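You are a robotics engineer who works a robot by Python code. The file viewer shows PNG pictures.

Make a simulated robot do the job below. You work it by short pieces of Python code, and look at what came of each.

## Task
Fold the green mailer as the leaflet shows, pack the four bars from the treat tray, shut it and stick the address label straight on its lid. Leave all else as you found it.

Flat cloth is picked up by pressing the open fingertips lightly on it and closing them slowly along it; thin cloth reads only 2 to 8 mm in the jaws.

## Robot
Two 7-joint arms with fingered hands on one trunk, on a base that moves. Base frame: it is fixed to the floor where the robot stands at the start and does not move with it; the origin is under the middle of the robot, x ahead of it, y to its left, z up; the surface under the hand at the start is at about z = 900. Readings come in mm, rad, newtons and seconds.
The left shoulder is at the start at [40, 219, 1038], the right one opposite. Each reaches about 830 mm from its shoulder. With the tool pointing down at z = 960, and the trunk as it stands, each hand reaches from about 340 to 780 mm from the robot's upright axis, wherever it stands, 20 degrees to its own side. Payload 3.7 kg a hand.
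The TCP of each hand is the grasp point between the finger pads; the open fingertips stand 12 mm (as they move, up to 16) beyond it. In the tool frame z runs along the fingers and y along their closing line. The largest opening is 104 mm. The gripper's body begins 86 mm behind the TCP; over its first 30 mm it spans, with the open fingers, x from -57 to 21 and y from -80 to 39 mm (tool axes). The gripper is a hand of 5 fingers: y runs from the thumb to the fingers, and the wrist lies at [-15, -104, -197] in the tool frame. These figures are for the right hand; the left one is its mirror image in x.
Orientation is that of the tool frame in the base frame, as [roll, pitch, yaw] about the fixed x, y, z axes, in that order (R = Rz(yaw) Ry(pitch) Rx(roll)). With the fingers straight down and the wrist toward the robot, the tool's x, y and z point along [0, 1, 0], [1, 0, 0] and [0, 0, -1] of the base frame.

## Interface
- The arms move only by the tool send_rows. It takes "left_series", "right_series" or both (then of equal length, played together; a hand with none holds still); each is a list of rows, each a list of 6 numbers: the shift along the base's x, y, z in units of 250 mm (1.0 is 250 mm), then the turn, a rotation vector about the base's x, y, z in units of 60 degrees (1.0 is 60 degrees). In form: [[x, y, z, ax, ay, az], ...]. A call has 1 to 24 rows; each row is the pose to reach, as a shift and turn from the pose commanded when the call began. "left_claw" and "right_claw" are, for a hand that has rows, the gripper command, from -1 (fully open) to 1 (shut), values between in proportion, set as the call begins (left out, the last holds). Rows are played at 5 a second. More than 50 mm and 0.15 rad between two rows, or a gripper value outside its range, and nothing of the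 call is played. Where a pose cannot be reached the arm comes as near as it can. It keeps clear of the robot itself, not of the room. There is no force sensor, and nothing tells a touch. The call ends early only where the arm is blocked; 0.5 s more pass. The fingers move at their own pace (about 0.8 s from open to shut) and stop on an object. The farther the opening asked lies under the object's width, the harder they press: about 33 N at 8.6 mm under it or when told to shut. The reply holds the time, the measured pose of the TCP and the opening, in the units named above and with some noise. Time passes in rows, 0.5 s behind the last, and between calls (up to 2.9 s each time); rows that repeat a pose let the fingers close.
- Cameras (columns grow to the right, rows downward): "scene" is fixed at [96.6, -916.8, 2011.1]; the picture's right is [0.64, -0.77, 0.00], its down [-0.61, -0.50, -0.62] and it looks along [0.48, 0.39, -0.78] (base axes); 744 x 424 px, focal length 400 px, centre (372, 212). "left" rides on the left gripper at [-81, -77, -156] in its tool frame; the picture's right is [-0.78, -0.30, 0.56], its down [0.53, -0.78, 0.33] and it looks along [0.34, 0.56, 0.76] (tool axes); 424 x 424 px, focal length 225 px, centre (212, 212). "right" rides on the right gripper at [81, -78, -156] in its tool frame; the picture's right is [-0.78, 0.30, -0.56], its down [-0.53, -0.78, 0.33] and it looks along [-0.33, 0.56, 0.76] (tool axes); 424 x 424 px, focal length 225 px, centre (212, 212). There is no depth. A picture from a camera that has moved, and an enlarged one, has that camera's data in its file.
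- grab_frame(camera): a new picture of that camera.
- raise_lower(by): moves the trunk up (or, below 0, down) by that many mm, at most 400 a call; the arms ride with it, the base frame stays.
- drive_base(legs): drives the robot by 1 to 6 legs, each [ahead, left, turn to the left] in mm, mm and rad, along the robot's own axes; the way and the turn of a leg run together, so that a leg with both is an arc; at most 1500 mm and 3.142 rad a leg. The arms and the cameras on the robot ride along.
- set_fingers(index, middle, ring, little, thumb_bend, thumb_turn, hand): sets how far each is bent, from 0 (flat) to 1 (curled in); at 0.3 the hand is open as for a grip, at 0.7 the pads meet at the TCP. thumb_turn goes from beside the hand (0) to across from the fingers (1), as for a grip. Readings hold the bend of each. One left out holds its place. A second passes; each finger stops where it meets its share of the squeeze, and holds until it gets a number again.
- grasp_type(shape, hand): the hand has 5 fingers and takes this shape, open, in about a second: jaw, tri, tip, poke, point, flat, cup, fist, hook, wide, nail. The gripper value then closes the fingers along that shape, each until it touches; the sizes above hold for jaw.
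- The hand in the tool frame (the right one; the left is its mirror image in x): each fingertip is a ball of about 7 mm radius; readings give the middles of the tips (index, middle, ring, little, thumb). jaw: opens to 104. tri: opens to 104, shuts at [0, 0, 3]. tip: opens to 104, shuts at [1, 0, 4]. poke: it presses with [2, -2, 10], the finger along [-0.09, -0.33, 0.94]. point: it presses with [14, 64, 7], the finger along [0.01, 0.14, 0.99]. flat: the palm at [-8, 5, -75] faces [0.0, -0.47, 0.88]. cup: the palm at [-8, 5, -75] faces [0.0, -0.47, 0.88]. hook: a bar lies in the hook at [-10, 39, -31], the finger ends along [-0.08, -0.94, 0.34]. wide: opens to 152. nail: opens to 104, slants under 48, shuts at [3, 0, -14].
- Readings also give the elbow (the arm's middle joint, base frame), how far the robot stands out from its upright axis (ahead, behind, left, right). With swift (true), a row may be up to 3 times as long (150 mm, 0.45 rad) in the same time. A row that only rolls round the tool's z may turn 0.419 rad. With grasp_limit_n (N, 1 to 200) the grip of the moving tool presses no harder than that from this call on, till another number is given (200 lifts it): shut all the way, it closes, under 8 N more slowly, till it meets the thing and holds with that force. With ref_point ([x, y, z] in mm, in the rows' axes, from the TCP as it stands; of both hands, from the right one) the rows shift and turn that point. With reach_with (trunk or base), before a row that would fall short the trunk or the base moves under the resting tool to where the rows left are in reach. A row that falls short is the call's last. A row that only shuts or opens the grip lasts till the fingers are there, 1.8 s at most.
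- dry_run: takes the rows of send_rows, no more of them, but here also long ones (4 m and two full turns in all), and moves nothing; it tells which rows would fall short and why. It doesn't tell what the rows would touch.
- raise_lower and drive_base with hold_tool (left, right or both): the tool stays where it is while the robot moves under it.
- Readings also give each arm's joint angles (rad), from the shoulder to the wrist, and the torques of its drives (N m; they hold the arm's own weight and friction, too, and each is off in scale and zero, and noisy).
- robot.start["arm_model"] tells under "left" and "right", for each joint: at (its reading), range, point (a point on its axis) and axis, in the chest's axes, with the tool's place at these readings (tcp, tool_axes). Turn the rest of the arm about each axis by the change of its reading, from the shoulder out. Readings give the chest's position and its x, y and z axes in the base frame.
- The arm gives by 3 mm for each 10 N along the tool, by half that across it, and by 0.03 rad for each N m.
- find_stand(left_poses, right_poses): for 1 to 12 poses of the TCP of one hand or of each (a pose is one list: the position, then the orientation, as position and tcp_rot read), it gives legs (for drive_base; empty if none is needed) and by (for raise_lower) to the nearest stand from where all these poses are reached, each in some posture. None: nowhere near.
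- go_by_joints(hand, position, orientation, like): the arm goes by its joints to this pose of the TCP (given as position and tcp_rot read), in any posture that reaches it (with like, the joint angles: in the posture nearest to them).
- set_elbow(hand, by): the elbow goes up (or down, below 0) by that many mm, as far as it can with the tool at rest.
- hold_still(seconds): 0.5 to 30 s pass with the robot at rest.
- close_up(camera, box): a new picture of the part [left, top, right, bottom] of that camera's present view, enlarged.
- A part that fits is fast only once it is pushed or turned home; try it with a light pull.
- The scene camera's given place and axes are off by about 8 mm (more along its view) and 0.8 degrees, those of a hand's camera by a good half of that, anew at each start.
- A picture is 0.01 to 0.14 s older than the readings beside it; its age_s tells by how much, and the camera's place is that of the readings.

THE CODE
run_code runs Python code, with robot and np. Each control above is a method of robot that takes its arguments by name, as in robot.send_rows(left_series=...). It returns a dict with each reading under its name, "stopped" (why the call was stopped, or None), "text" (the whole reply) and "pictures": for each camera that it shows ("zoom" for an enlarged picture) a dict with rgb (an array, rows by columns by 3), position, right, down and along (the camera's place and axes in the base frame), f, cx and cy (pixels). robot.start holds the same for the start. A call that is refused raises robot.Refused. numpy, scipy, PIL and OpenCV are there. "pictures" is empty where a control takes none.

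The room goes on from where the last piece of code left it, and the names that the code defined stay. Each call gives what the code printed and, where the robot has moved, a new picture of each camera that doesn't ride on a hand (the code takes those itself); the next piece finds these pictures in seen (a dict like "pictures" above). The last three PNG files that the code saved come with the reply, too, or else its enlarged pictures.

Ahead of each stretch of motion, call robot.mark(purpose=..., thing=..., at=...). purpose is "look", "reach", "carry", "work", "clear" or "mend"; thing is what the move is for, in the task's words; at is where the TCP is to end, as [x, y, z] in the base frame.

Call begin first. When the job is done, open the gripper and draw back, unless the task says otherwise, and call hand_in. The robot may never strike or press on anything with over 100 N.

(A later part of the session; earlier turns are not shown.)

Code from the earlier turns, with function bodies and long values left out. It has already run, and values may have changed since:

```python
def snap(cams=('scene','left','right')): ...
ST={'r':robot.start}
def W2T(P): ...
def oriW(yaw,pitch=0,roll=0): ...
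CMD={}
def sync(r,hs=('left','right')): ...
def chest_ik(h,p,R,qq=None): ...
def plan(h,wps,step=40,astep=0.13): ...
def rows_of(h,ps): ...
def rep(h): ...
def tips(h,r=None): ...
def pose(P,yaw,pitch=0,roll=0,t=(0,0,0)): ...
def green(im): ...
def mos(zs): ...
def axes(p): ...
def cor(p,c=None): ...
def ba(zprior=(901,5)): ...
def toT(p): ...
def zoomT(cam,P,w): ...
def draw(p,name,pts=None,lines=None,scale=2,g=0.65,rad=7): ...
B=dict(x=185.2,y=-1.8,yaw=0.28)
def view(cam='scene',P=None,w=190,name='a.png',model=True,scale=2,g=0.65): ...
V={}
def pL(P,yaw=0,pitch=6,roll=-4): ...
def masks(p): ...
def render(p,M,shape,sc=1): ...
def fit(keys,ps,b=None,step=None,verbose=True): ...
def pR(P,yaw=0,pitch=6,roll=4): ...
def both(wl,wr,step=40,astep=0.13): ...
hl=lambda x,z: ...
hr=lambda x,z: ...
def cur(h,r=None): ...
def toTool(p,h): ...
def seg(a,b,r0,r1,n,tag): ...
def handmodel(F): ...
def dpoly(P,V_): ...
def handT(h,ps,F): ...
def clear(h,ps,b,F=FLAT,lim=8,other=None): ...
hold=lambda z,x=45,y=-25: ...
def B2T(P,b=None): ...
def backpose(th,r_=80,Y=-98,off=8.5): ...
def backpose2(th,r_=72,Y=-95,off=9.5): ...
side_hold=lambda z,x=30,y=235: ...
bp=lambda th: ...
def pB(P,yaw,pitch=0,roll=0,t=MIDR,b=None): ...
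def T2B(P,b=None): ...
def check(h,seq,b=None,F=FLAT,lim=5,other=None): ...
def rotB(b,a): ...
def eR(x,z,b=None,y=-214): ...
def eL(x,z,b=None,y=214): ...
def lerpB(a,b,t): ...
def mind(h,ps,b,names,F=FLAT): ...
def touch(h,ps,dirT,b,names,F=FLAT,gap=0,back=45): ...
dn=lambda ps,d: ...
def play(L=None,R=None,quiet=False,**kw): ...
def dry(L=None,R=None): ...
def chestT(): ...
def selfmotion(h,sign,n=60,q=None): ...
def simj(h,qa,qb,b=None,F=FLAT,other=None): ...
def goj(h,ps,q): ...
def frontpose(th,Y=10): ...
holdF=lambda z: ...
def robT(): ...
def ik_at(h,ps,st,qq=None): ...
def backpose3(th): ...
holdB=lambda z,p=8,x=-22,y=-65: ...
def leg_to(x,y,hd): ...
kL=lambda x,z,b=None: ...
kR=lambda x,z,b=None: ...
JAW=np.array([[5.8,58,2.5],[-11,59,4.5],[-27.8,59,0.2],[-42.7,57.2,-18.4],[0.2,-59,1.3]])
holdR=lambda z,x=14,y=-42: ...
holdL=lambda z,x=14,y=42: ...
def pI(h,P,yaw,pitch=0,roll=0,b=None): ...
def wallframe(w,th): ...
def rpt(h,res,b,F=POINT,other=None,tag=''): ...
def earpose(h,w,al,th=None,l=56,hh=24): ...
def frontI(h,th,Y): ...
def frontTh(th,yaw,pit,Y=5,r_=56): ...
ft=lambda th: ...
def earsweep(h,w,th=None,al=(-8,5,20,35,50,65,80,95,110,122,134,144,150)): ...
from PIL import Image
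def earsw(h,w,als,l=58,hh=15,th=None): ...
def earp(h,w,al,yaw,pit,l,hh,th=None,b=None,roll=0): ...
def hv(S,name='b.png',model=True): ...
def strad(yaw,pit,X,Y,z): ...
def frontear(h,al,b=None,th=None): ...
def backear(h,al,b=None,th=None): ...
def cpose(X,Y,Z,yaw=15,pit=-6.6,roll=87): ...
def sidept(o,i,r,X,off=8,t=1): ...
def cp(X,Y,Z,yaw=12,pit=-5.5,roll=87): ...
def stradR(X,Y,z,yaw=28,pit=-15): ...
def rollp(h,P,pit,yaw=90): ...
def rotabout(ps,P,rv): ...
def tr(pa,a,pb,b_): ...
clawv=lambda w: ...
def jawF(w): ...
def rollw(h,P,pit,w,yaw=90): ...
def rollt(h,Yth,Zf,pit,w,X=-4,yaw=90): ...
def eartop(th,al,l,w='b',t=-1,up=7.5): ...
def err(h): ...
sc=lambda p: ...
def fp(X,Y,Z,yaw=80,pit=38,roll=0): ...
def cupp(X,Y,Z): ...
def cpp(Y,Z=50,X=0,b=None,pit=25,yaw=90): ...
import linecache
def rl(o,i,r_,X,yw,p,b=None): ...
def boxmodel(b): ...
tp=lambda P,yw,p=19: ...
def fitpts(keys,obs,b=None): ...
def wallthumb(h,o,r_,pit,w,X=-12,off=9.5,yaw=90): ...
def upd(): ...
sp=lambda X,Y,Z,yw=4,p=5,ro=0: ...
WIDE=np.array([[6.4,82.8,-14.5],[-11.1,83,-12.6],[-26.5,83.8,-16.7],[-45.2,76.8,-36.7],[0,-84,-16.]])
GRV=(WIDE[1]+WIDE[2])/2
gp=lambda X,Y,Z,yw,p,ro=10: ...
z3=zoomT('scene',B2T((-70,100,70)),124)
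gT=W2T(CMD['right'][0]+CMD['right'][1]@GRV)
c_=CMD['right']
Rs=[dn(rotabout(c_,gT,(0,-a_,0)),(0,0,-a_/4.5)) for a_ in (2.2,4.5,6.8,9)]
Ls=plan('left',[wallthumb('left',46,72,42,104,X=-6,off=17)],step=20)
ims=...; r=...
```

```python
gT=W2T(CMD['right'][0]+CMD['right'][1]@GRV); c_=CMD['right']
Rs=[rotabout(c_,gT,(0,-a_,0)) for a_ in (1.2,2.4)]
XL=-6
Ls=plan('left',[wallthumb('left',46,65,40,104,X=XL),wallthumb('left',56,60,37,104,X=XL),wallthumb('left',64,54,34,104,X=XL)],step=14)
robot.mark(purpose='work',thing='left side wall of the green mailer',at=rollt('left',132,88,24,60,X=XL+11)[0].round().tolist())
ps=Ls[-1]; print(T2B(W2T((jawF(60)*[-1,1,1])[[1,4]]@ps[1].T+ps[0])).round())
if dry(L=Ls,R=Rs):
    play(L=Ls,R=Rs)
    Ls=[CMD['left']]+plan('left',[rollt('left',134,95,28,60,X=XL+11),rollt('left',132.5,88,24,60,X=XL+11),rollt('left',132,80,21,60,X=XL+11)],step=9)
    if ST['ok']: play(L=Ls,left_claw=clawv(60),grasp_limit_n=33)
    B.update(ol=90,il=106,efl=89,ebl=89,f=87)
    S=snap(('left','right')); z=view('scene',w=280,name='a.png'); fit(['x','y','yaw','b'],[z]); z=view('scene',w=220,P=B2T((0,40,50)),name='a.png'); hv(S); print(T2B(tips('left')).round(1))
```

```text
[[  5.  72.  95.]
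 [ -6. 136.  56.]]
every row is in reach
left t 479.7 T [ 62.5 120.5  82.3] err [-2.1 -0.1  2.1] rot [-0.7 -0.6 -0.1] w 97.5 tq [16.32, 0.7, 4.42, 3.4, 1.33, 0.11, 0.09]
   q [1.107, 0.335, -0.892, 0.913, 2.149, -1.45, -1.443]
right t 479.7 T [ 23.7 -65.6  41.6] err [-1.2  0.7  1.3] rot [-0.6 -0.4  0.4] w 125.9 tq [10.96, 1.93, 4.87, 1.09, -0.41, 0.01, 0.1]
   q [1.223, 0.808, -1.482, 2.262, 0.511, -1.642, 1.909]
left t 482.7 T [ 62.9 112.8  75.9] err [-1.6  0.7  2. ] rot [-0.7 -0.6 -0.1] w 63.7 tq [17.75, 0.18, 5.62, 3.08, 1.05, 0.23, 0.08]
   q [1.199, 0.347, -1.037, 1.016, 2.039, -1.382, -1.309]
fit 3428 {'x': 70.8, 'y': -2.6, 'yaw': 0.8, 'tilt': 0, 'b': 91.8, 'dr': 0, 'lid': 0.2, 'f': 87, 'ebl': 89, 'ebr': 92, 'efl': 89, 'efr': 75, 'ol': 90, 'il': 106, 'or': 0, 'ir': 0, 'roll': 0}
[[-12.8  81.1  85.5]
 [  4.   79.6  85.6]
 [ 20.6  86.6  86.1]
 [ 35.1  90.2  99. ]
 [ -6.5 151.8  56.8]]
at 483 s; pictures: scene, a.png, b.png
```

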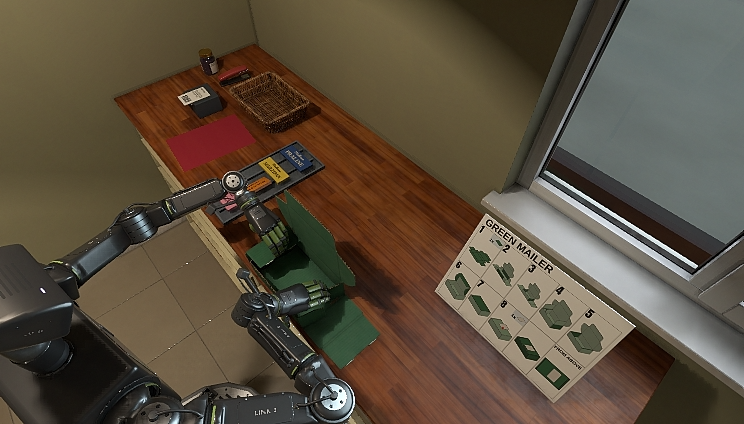

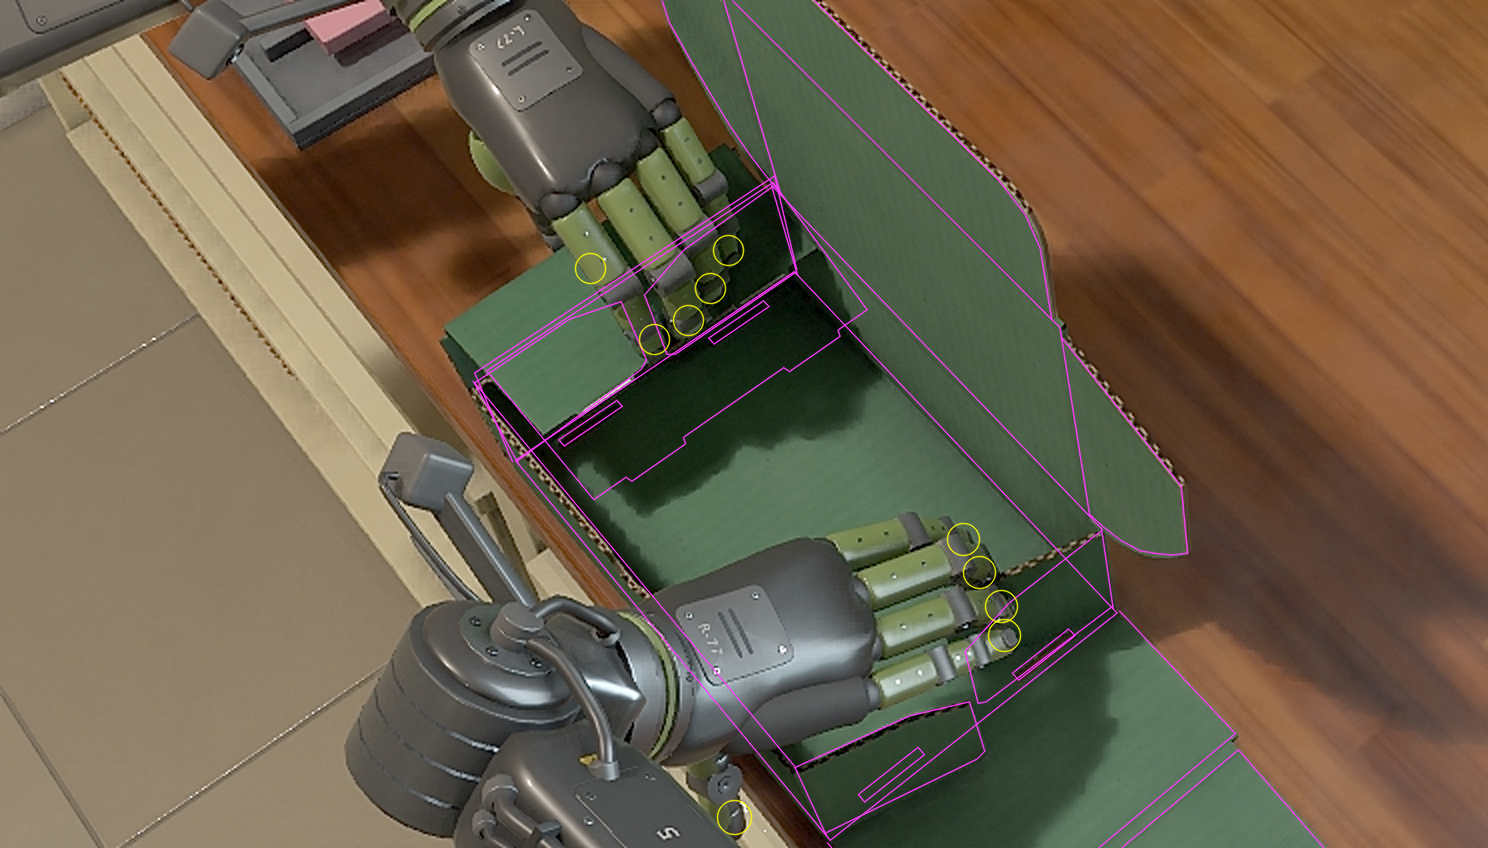

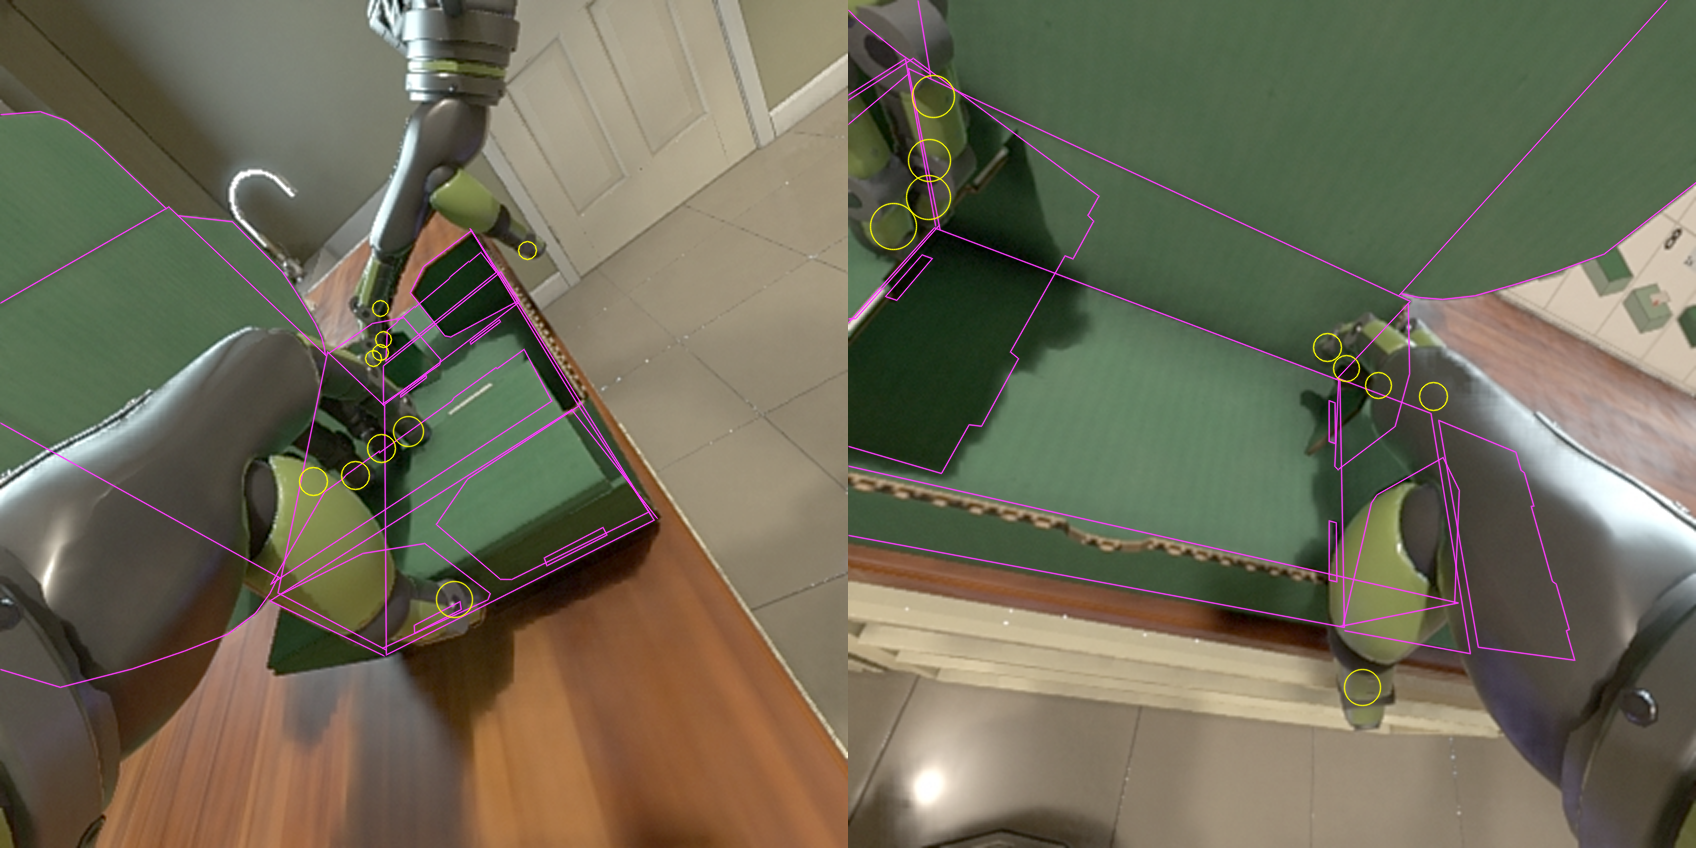

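```python
c_=CMD['right']
Rs=[dn(c_,(0,0,-2.5)),dn(c_,(0,0,-5))]
Ls=plan('left',[rollt('left',149,94,25,62,X=XL+11)],step=8)
play(L=Ls,R=Rs)
print(err('right'))
Ls=plan('left',[rollt('left',141,96,24,62,X=XL+11),rollt('left',131.5,94,23,62,X=XL+11)],step=5)
play(L=Ls)
B.update(ol=88,il=104,ebr=110)
S=snap(('left','right')); z=view('scene',w=280,name='a.png'); fit(['x','y','yaw','b','ol'],[z,toT(S['left'])]); z=view('scene',w=220,P=B2T((0,40,50)),name='a.png'); hv(S); print(T2B(tips('left')).round(1))
```

```text
left t 483.9 T [ 61.4 114.2  85.8] err [-1.8  1.1  0.9] rot [-0.5 -0.7 -0.2] w 63.3 tq [17.11, 0.39, 5.39, 3.61, 1.31, 0.37, 0.11]
   q [1.182, 0.36, -0.997, 1.023, 2.077, -1.386, -1.318]
right t 483.9 T [ 23.4 -66.3  35.6] err [-1.4 -0.1  0.3] rot [-0.5 -0.5  0.1] w 132.1 tq [11.24, 1.15, 4.88, 1.54, -0.44, 0.22, 0.02]
   q [1.216, 0.806, -1.484, 2.257, 0.501, -1.641, 1.911]
[-1.44 -0.06  0.31]
left t 485.4 T [62.  96.7 88.8] err [-1.4  1.7  2.6] rot [-0.3 -0.5 -0.3] w 61.6 tq [17.93, -1.71, 5.55, 3.4, 1.49, 0.6, 0.13]
   q [1.197, 0.333, -1.019, 1.049, 2.039, -1.361, -1.265]
fit 5751 {'x': 69.8, 'y': -21.9, 'yaw': 1.0, 'tilt': 0, 'b': 91.7, 'dr': 0, 'lid': 0.2, 'f': 87, 'ebl': 89, 'ebr': 110, 'efl': 89, 'efr': 75, 'ol': 56.1, 'il': 104, 'or': 0, 'ir': 0, 'roll': 0}
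[[-11.8  86.9  98.2]
 [  5.5  83.9  99.5]
 [ 19.8  90.7  99.6]
 [ 37.3  94.3 112.2]
 [ -5.3 160.1  67.4]]
at 485 s; pictures: scene, a.png, b.png
```

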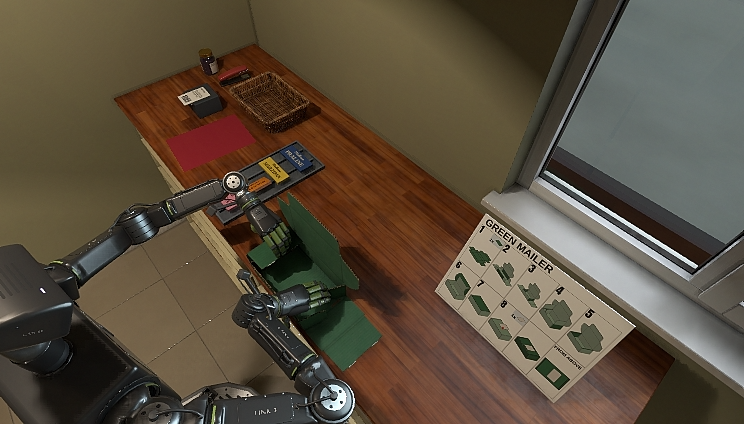

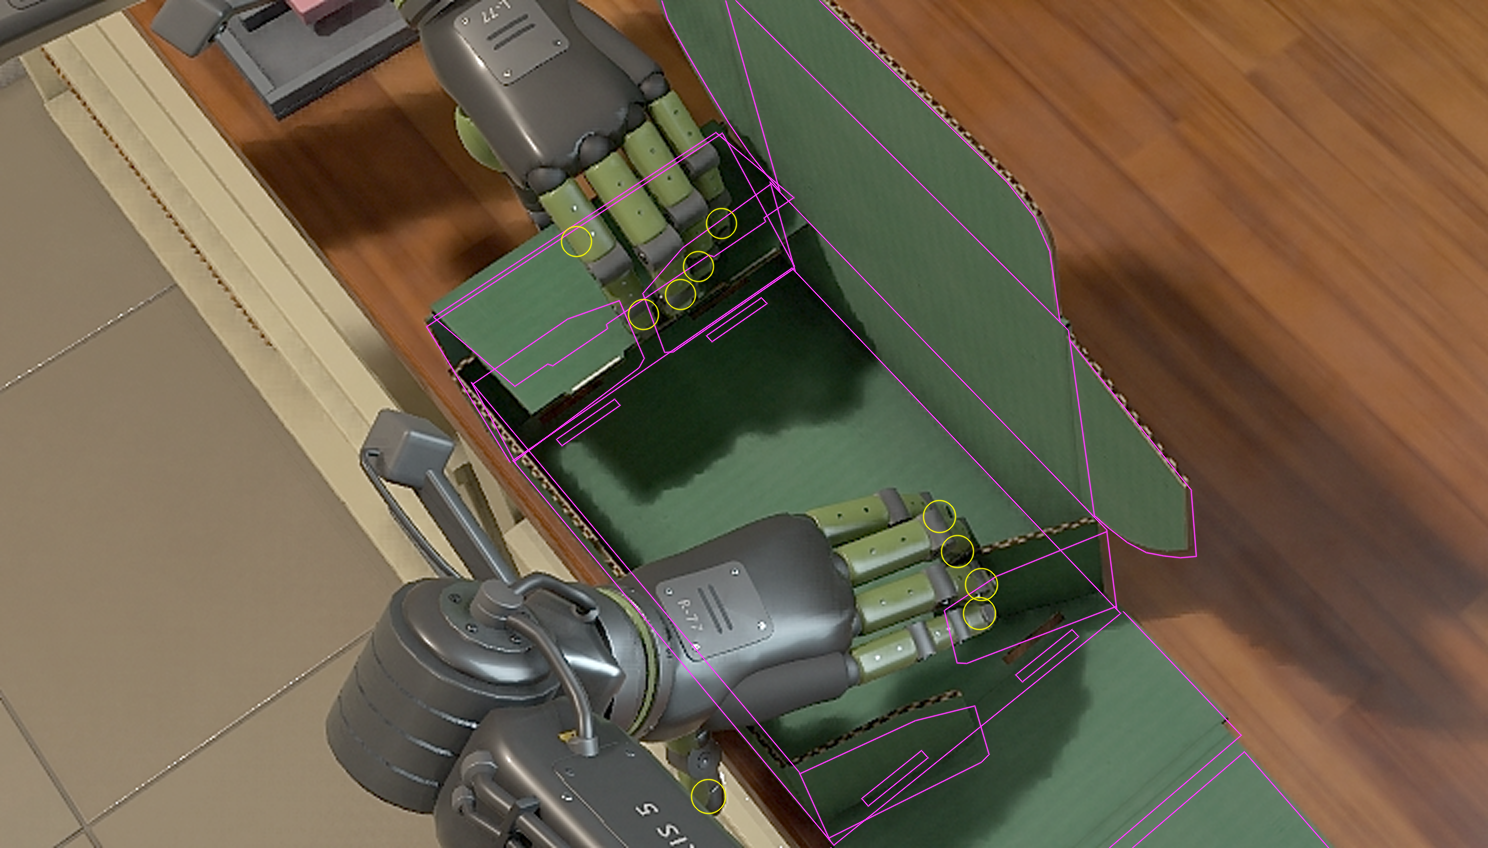

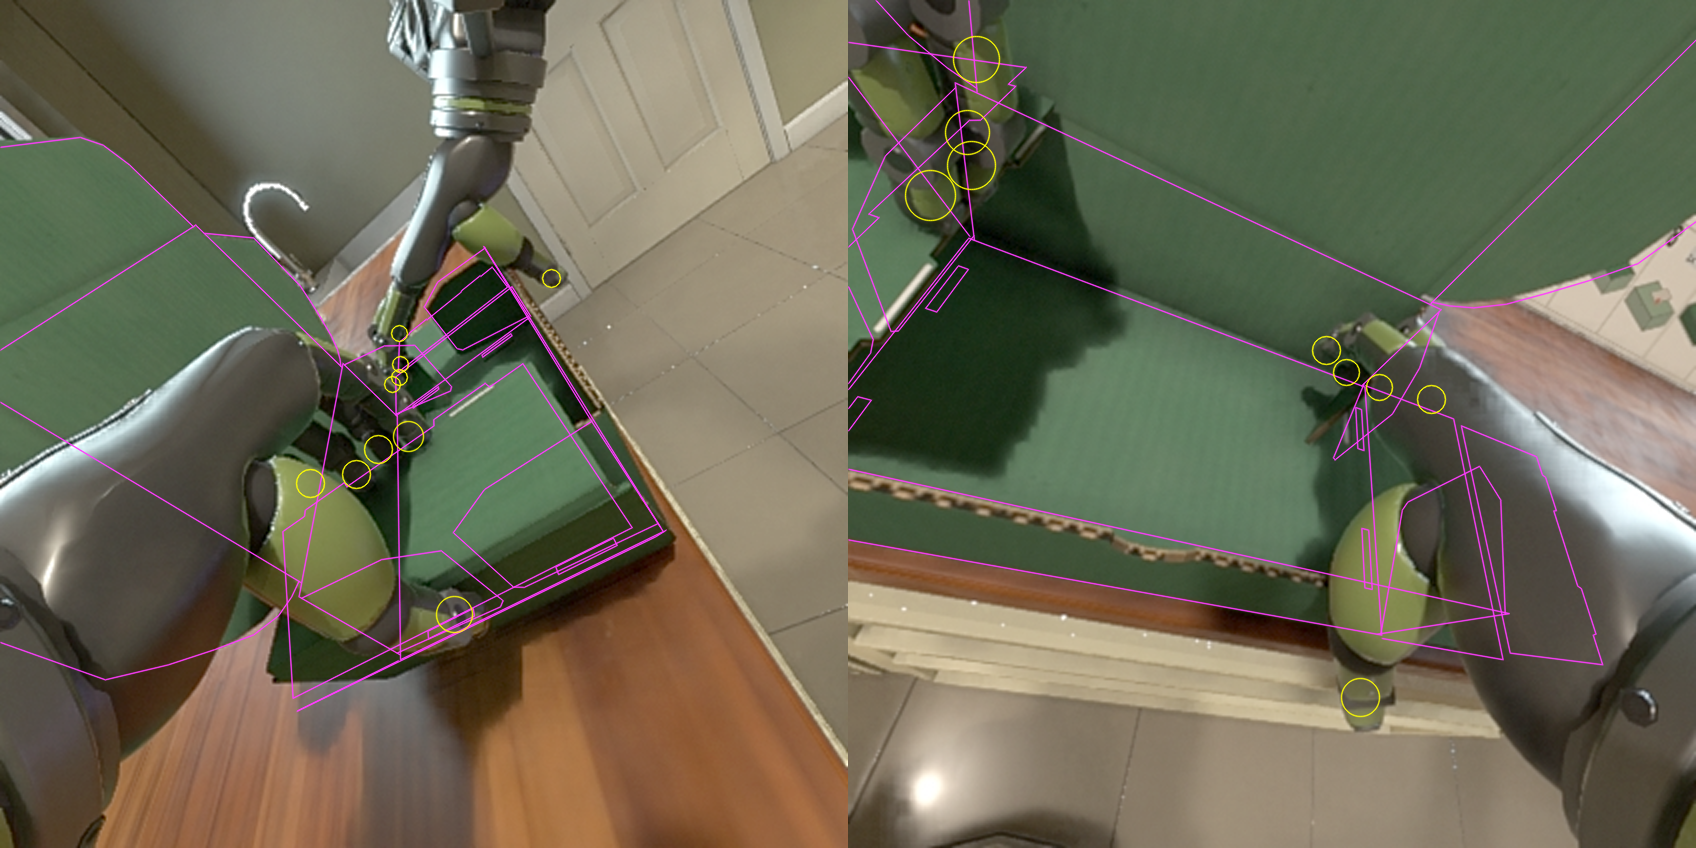

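```python
B.update(x=69.5,y=-12,yaw=1.2,ol=74,il=104,ebr=120,b=92,f=87)
z=view('scene',w=280,name='a.png'); fit(['x','y','yaw','b'],[z])
c_=CMD['right']; pv=B2T((-86,-85,78))
g=lambda ps:T2B(W2T(ps[0]+ps[1]@GRV))
print(g(c_))
Rs=[dn(rotabout(rotabout(c_,pv,(0,a_,0)),W2T(c_[0]+c_[1]@GRV),(0,0,0)),(a_/6,0,0)) for a_ in (4,8,12,16,19,21.5,23.5)]
for ps in Rs: print(g(ps).round(1),clear('right',ps,B,F=WIDE,lim=5,other=(CMD['left'],jawF(60))))
dry(R=Rs)
```

```text
fit 2848 {'x': 71.5, 'y': -11.2, 'yaw': 0.7, 'tilt': 0, 'b': 91.8, 'dr': 0, 'lid': 0.2, 'f': 87, 'ebl': 89, 'ebr': 120, 'efl': 89, 'efr': 75, 'ol': 74, 'il': 104, 'or': 0, 'ir': 0, 'roll': 0}
[ 27.95 -93.77  53.  ]
[ 26.6 -93.8  45.1] {'ebr': ('middle', -7.8)}
[ 24.7 -93.7  37.4] {'ebr': ('middle', -8.8)}
[ 22.3 -93.7  29.8] {'ebr': ('middle', -8.9)}
[ 19.3 -93.7  22.5] {'ebr': ('middle', -8.3)}
[ 16.8 -93.6  17.2] {'ebr': ('middle', -7.4)}
[ 14.4 -93.6  12.9] {'base': ('middle', 2.5), 'ebr': ('middle', -6.6)}
[ 12.4 -93.6   9.6] {'base': ('middle', -0.9), 'ebr': ('middle', -6.4), 'table': ('middle', 1.7)}
every row is in reach
at 485 s; pictures: scene, a.png
```

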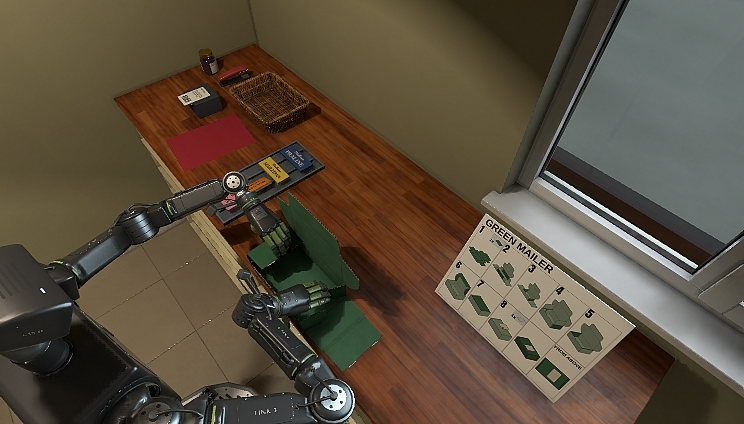

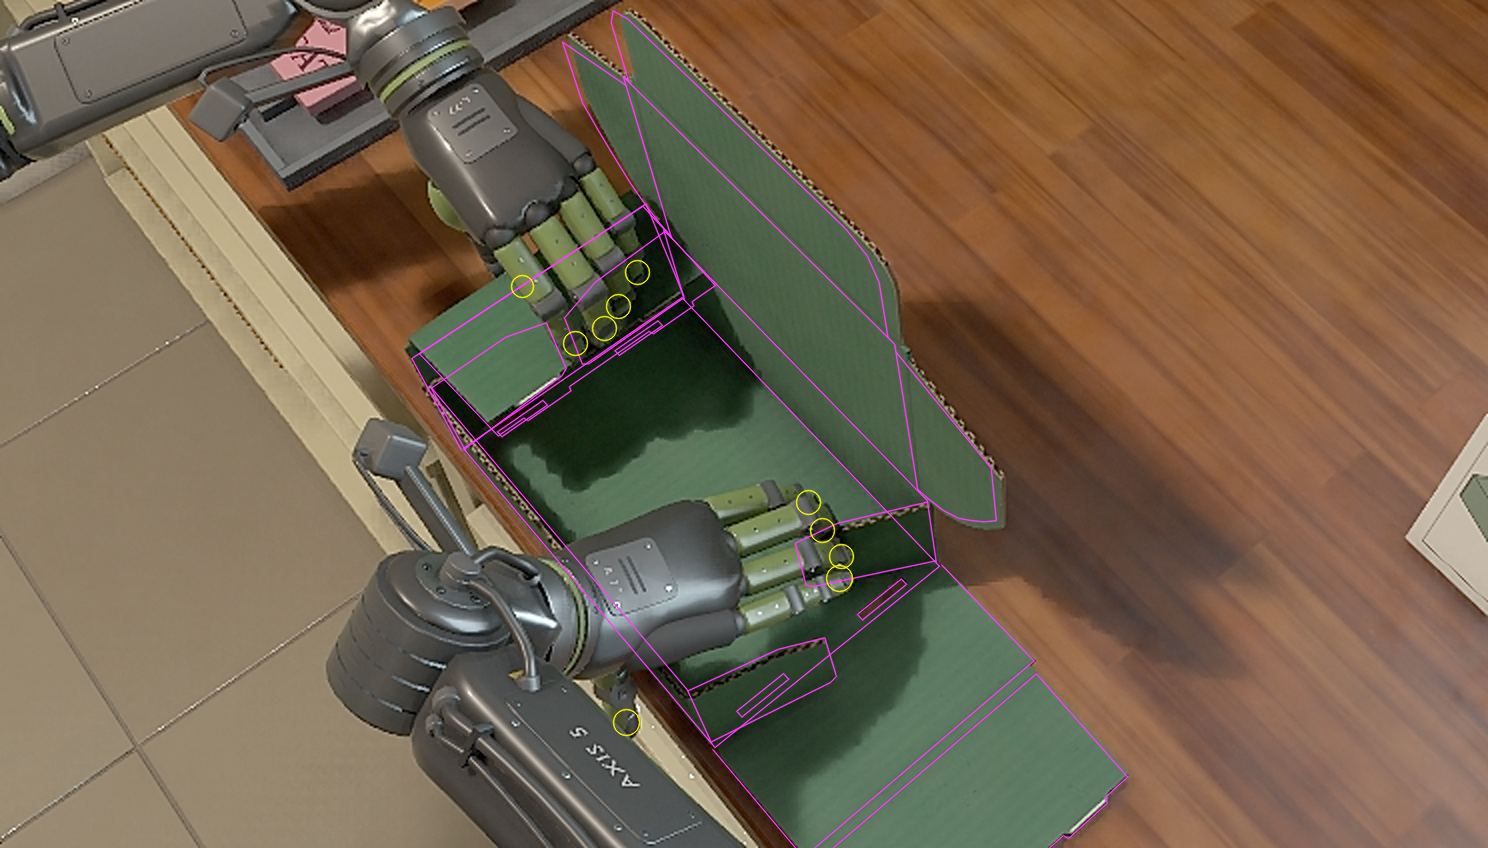

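```python
Rs=[dn(rotabout(c_,pv,(0,a_,0)),(a_/3.5,0,0)) for a_ in (4,8,12,16,19.5,22.5)]
Rs+=[dn(Rs[-1],(0,0,-3)),dn(Rs[-1],(0,0,-6))]
robot.mark(purpose='mend',thing='base of the green mailer',at=Rs[-1][0].round().tolist())
play(R=Rs); r=ST['r']; print(r['right_fingertips'],r['right_bend'])
B.update(ol=70)
S=snap(('left','right')); z=view('scene',w=280,name='a.png'); fit(['x','y','yaw','b','ol'],[z]); z=view('scene',w=220,P=B2T((0,20,50)),name='a.png'); hv(S); print(T2B(tips('right')).round(1),T2B(tips('left')).round(1))
```

```text
right t 487.4 T [ 11.9 -65.3  24.4] err [-0.1  0.9  6.5] rot [-0.7 -1.4 -0. ] w 133.2 tq [8.54, 0.72, 2.47, -0.91, 0.17, 0.36, 0.2]
   q [1.248, 0.787, -1.382, 2.056, 0.956, -1.583, 1.749]
[[6.4, 83.0, -14.5], [-10.0, 81.3, -12.9], [-29.2, 85.1, -16.5], [-44.9, 77.8, -37.9], [-52.5, -52.5, -17.6]] [0.14, 0.17, 0.12, 0.0, 0.29, 1.0]
fit 1568 {'x': 72.6, 'y': -18.0, 'yaw': 1.3, 'tilt': 0, 'b': 91.9, 'dr': 0, 'lid': 0.2, 'f': 87, 'ebl': 89, 'ebr': 120, 'efl': 89, 'efr': 75, 'ol': 54.8, 'il': 104, 'or': 0, 'ir': 0, 'roll': 0}
[[  20.9  -62.1   17.1]
 [  14.5  -77.    14. ]
 [  13.6  -96.9   14.2]
 [   7.2 -114.1   34.7]
 [-121.3  -87.    48.8]] [[-14.1  81.9  98.5]
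 [  2.9  80.2  99.2]
 [ 17.3  87.   99.2]
 [ 34.8  90.6 111.8]
 [ -7.4 154.7  68.1]]
at 487 s; pictures: scene, a.png, b.png
```

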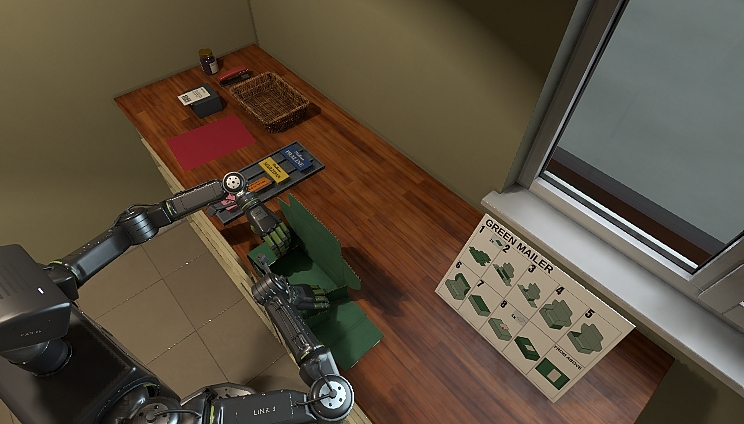

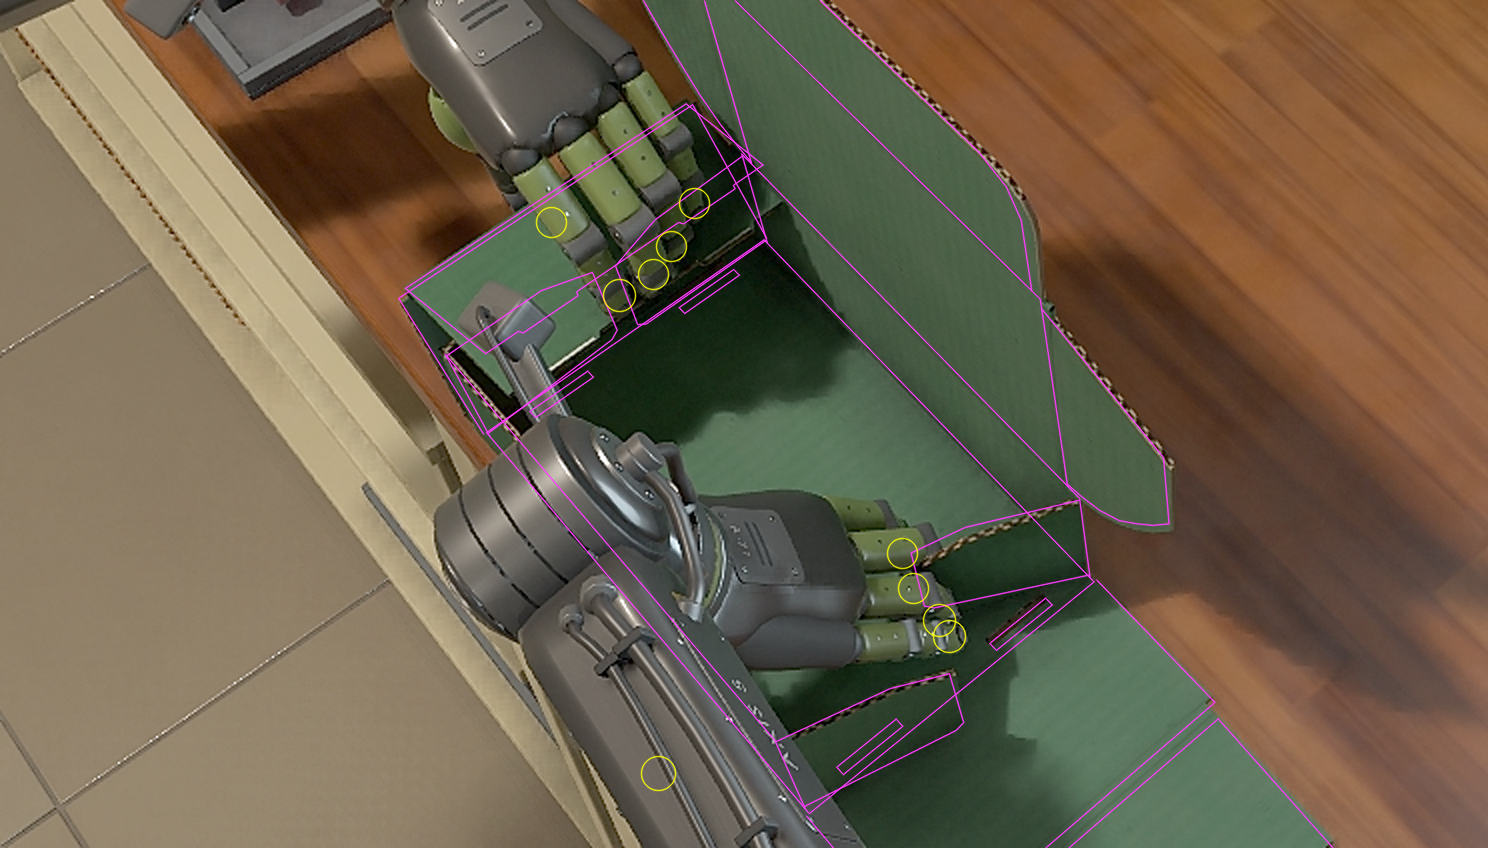

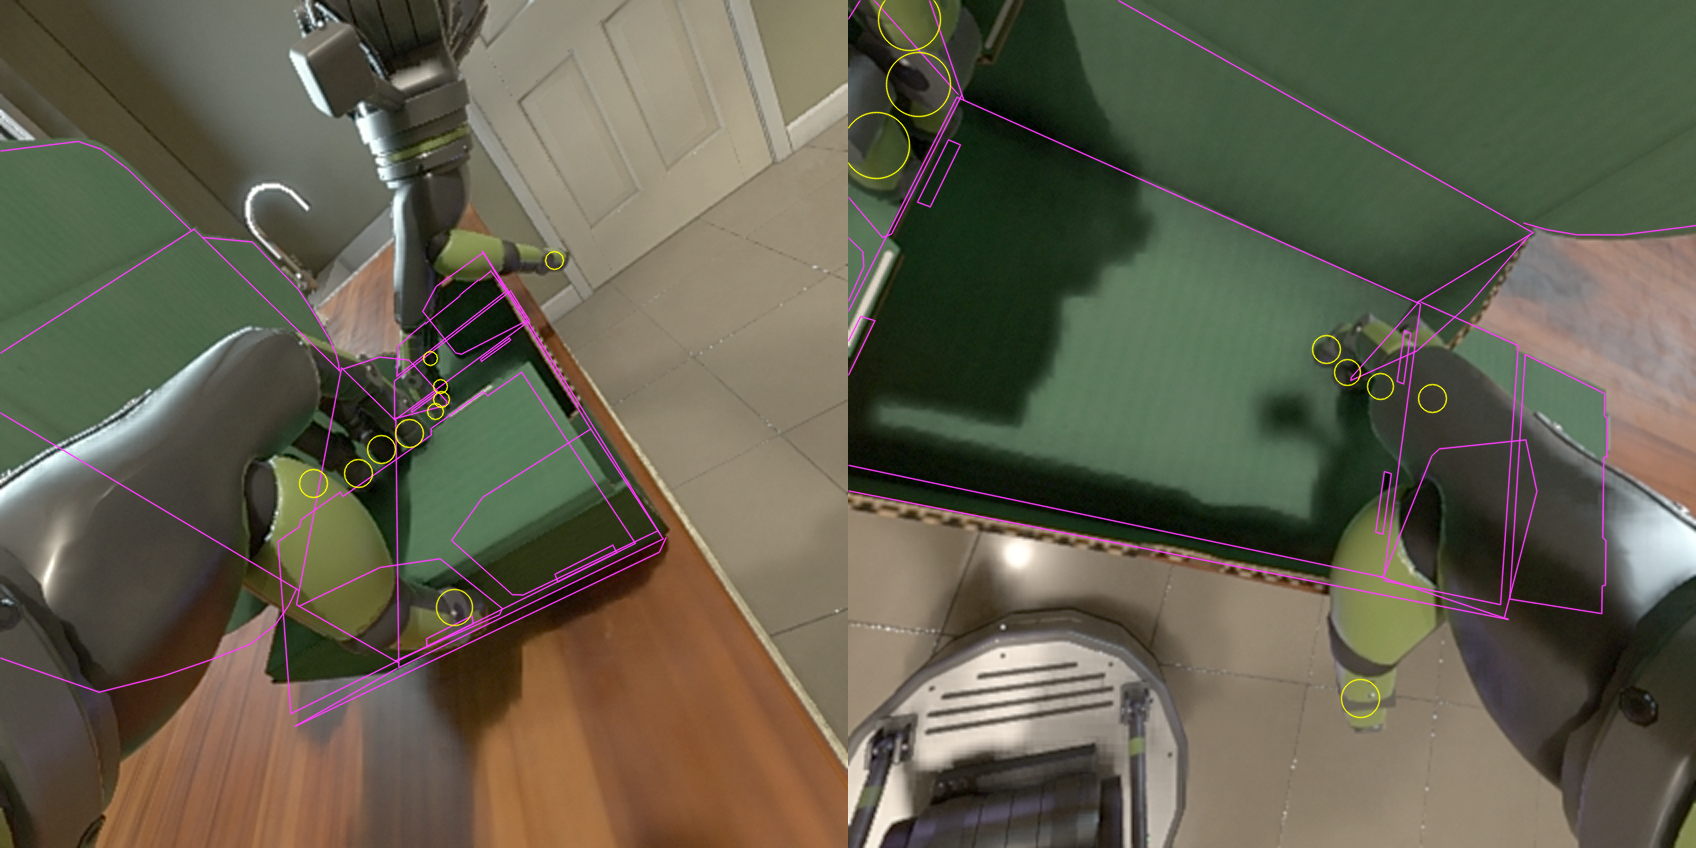

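```python
zs=V['scene']; zl=toT(S['left']); zr=toT(S['right'])
Bt=dict(B,ol=70,z=0,roll=0)
obs=[(zs,(407,291),'il',0),(zs,(500,394),'il',1),(zs,(446,349),'f',2),(zs,(1078,500),'b',1),(zs,(1171,464),'dr',7),(zs,(1171,529),'dr',6),
     (zl,(612,487),'il',0),(zl,(530,363),'il',1),(zl,(668,530),'ol',0),(zl,(268,680),'ol',2),(zr,(1527-848,226),'b',1)]
fitpts(['x','y','yaw','z','roll','ol','il','f','b'],obs,Bt)
Bt2=dict(B,ol=70,z=0,roll=0); fitpts(['x','y','yaw','ol','il','f','b'],obs,Bt2)
z4=zoomT('left',B2T((-70,135,50)),150); draw(z4,'b.png',g=0.5,lines=[boxmodel(Bt)[k] for k in ('ol','il','f','efl')]);
```

```text
{'x': 69.9, 'y': -14.7, 'yaw': 1.6, 'z': 7.8, 'roll': -2.0, 'ol': 63.7, 'il': 111.3, 'f': 89.8, 'b': 91.0} [-2.  0.  5. -1. -4. -5. -1. -2.  1. -0.  1. -1. -4. -3. -1. -0.  1. -0.  8.  7.  3.  8.]
{'x': 69.5, 'y': -17.8, 'yaw': 0.7, 'ol': 66.3, 'il': 104.8, 'f': 89.5, 'b': 90.0} [ 8. 10.  8. -0.  1.  1. -1.  1. -4. -9. -2. -4. -2.  7. -4. -2.  3.  7. 21.  2.  6. 10.]
at 487 s; pictures: b.png
```

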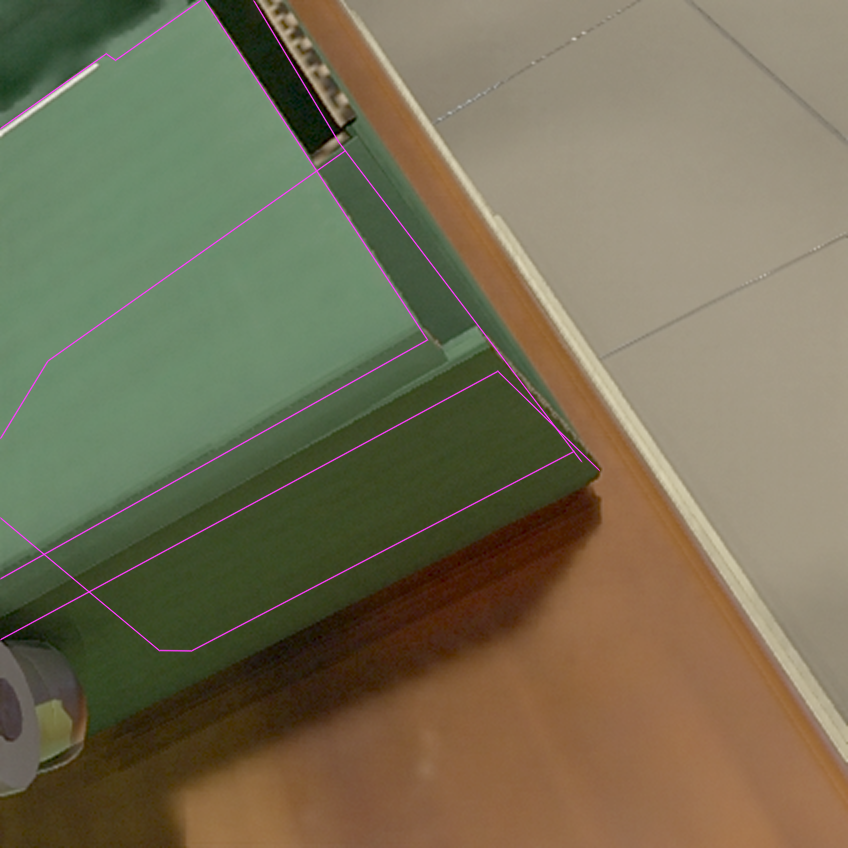

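```python
B.update(x=70,y=-14.7,yaw=1.4,ol=66,il=108,f=88,b=91.5)
Ls=plan('left',[rollt('left',145,92,22,62,X=XL+11),rollt('left',138,88,21,62,X=XL+11),rollt('left',130.5,85,20,62,X=XL+11)],step=5)
robot.mark(purpose='work',thing='left side wall of the green mailer',at=Ls[-1][0].round().tolist())
play(L=Ls); rep('right')
B.update(ol=88)
S=snap(('left','right')); z=view('scene',w=280,name='a.png'); fit(['x','y','yaw','b'],[z]); z=view('scene',w=220,P=B2T((0,20,50)),name='a.png'); hv(S); print(T2B(tips('left')).round(1))
```

```text
left t 488.9 T [60.2 83.7 83.1] err [-1.4  2.8  3.9] rot [-0.6 -0.7  0.2] w 60.5 tq [17.02, -2.14, 4.97, 3.68, 1.43, 0.54, 0.07]
   q [1.196, 0.325, -1.045, 1.098, 1.986, -1.312, -1.206]
right t 488.9 T [ 13.7 -63.4  21.5] err [1.7 2.9 3.6] rot [-1.1 -1.3  0.1] w 133.1 tq [9.61, 0.68, 3.86, -0.35, 0.18, 0.7, 0.0]
fit 1667 {'x': 70.8, 'y': -15.1, 'yaw': 2.1, 'tilt': 0, 'b': 91.4, 'dr': 0, 'lid': 0.2, 'f': 88, 'ebl': 89, 'ebr': 120, 'efl': 89, 'efr': 75, 'ol': 88, 'il': 108, 'or': 0, 'ir': 0, 'roll': 0}
[[-13.7  63.8  92.9]
 [  3.2  62.8  92.6]
 [ 19.7  62.7  95.7]
 [ 33.8  66.1 108.9]
 [ -6.  135.6  66.2]]
at 489 s; pictures: scene, a.png, b.png
```

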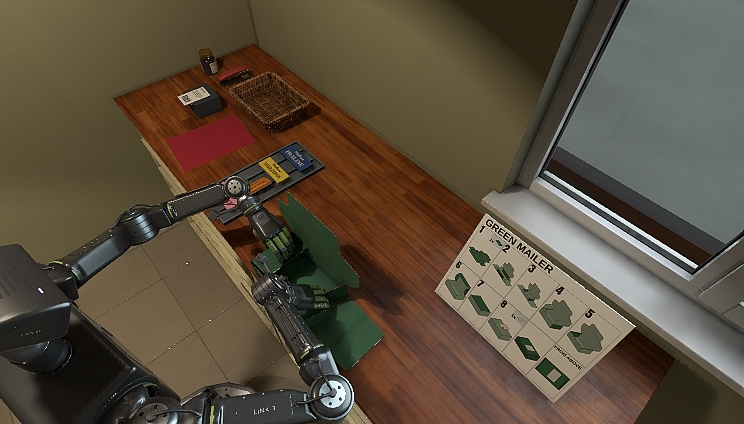

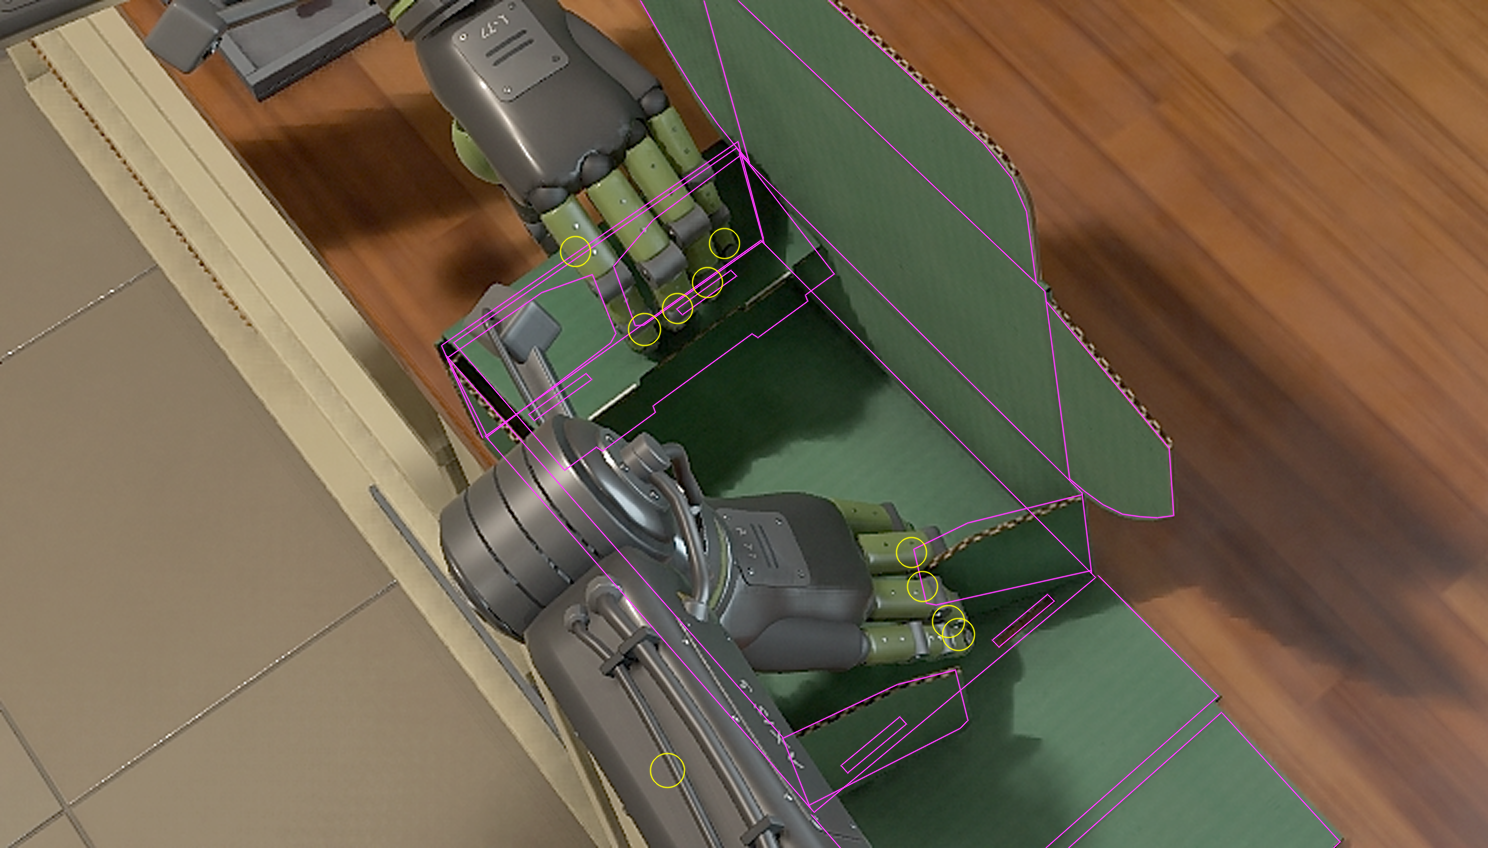

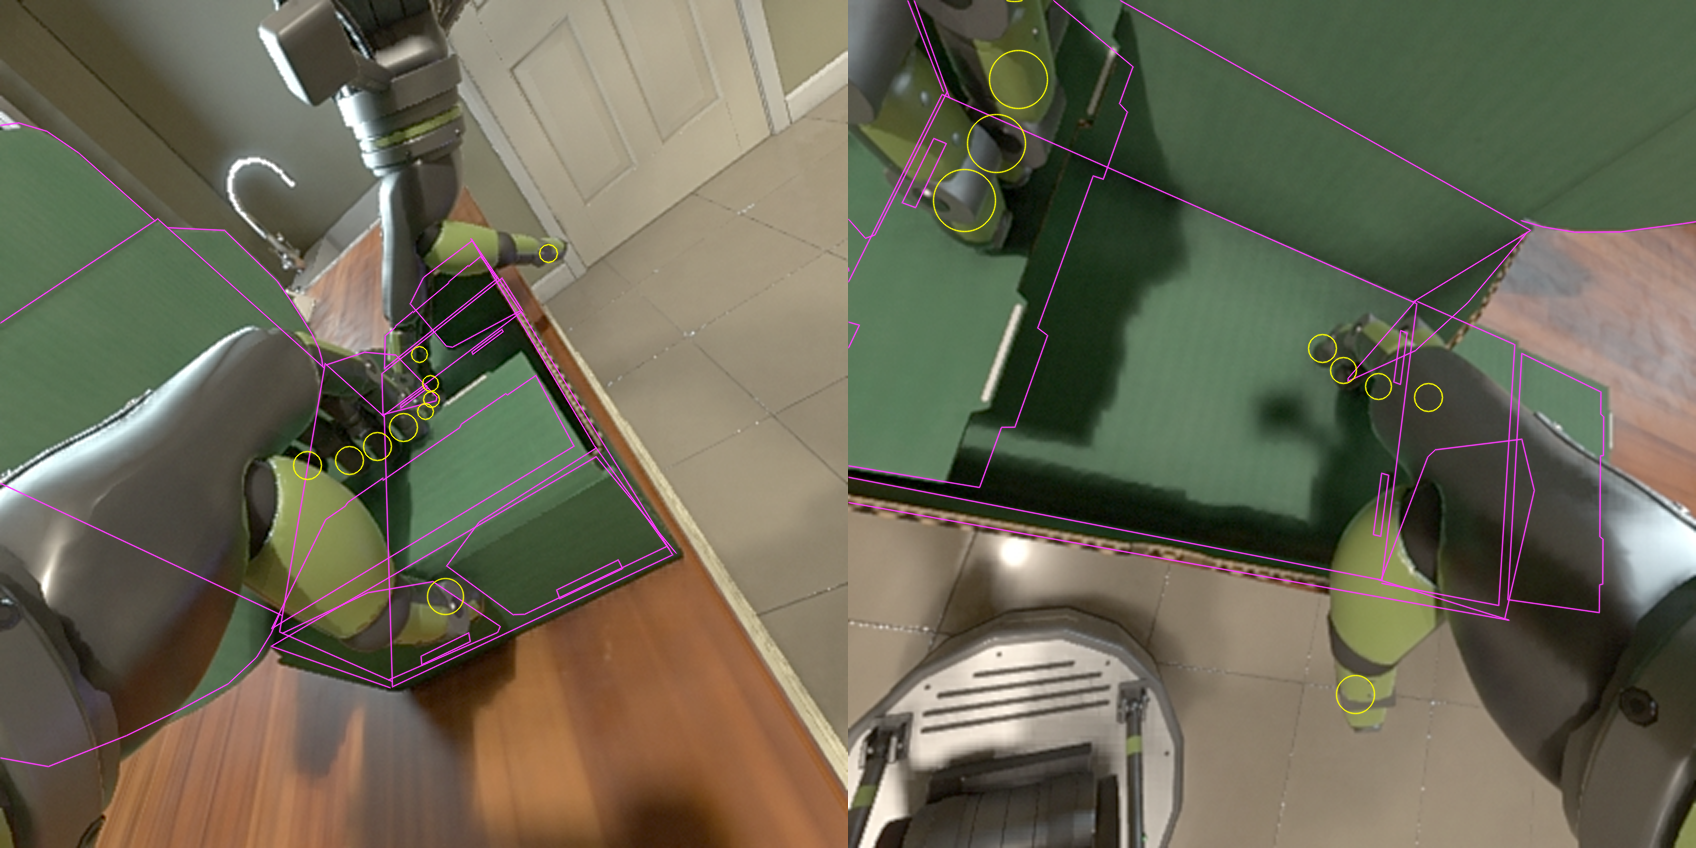

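```python
zs=V['scene']; zl=toT(S['left']); zr=toT(S['right'])
Bt=dict(B,ol=85,il=96,z=0,roll=0)
obs=[(zs,(1082,495),'b',1),(zs,(1172,446),'dr',7),(zs,(822,247),'il',10),(zs,(640,384),'il',4),
     (zl,(523,352),'il',1),(zl,(680,557),'ol',0),(zl,(390,688),'ol',3),(zl,(277,660),'ol',2),(zl,(615,467),'ol',1),(zr,(947-848,480),'il',1),(zr,(1027-848,297),'il',4)]
fitpts(['x','y','yaw','ol','il','b'],obs,Bt)
z4=zoomT('left',B2T((-75,112,70)),100); draw(z4,'b.png',g=0.4,lines=[boxmodel(Bt)[k] for k in ('ol','il')]+[boxmodel(dict(Bt,f=a_))['f'] for a_ in (84,90)]);
z3=zoomT('scene',B2T((-20,100,70)),124); draw(z3,'a.png',g=0.4);
```

```text
{'x': 70.5, 'y': -15.0, 'yaw': 2.4, 'ol': 83.8, 'il': 97.9, 'b': 91.3} [-0. -4. -2. -1.  1. -1.  2.  1. -6. -0. -2. -6.  1. -0. -7. -0. -9. -0. -5.  3. -2.  8.]
at 489 s; pictures: b.png, a.png
```

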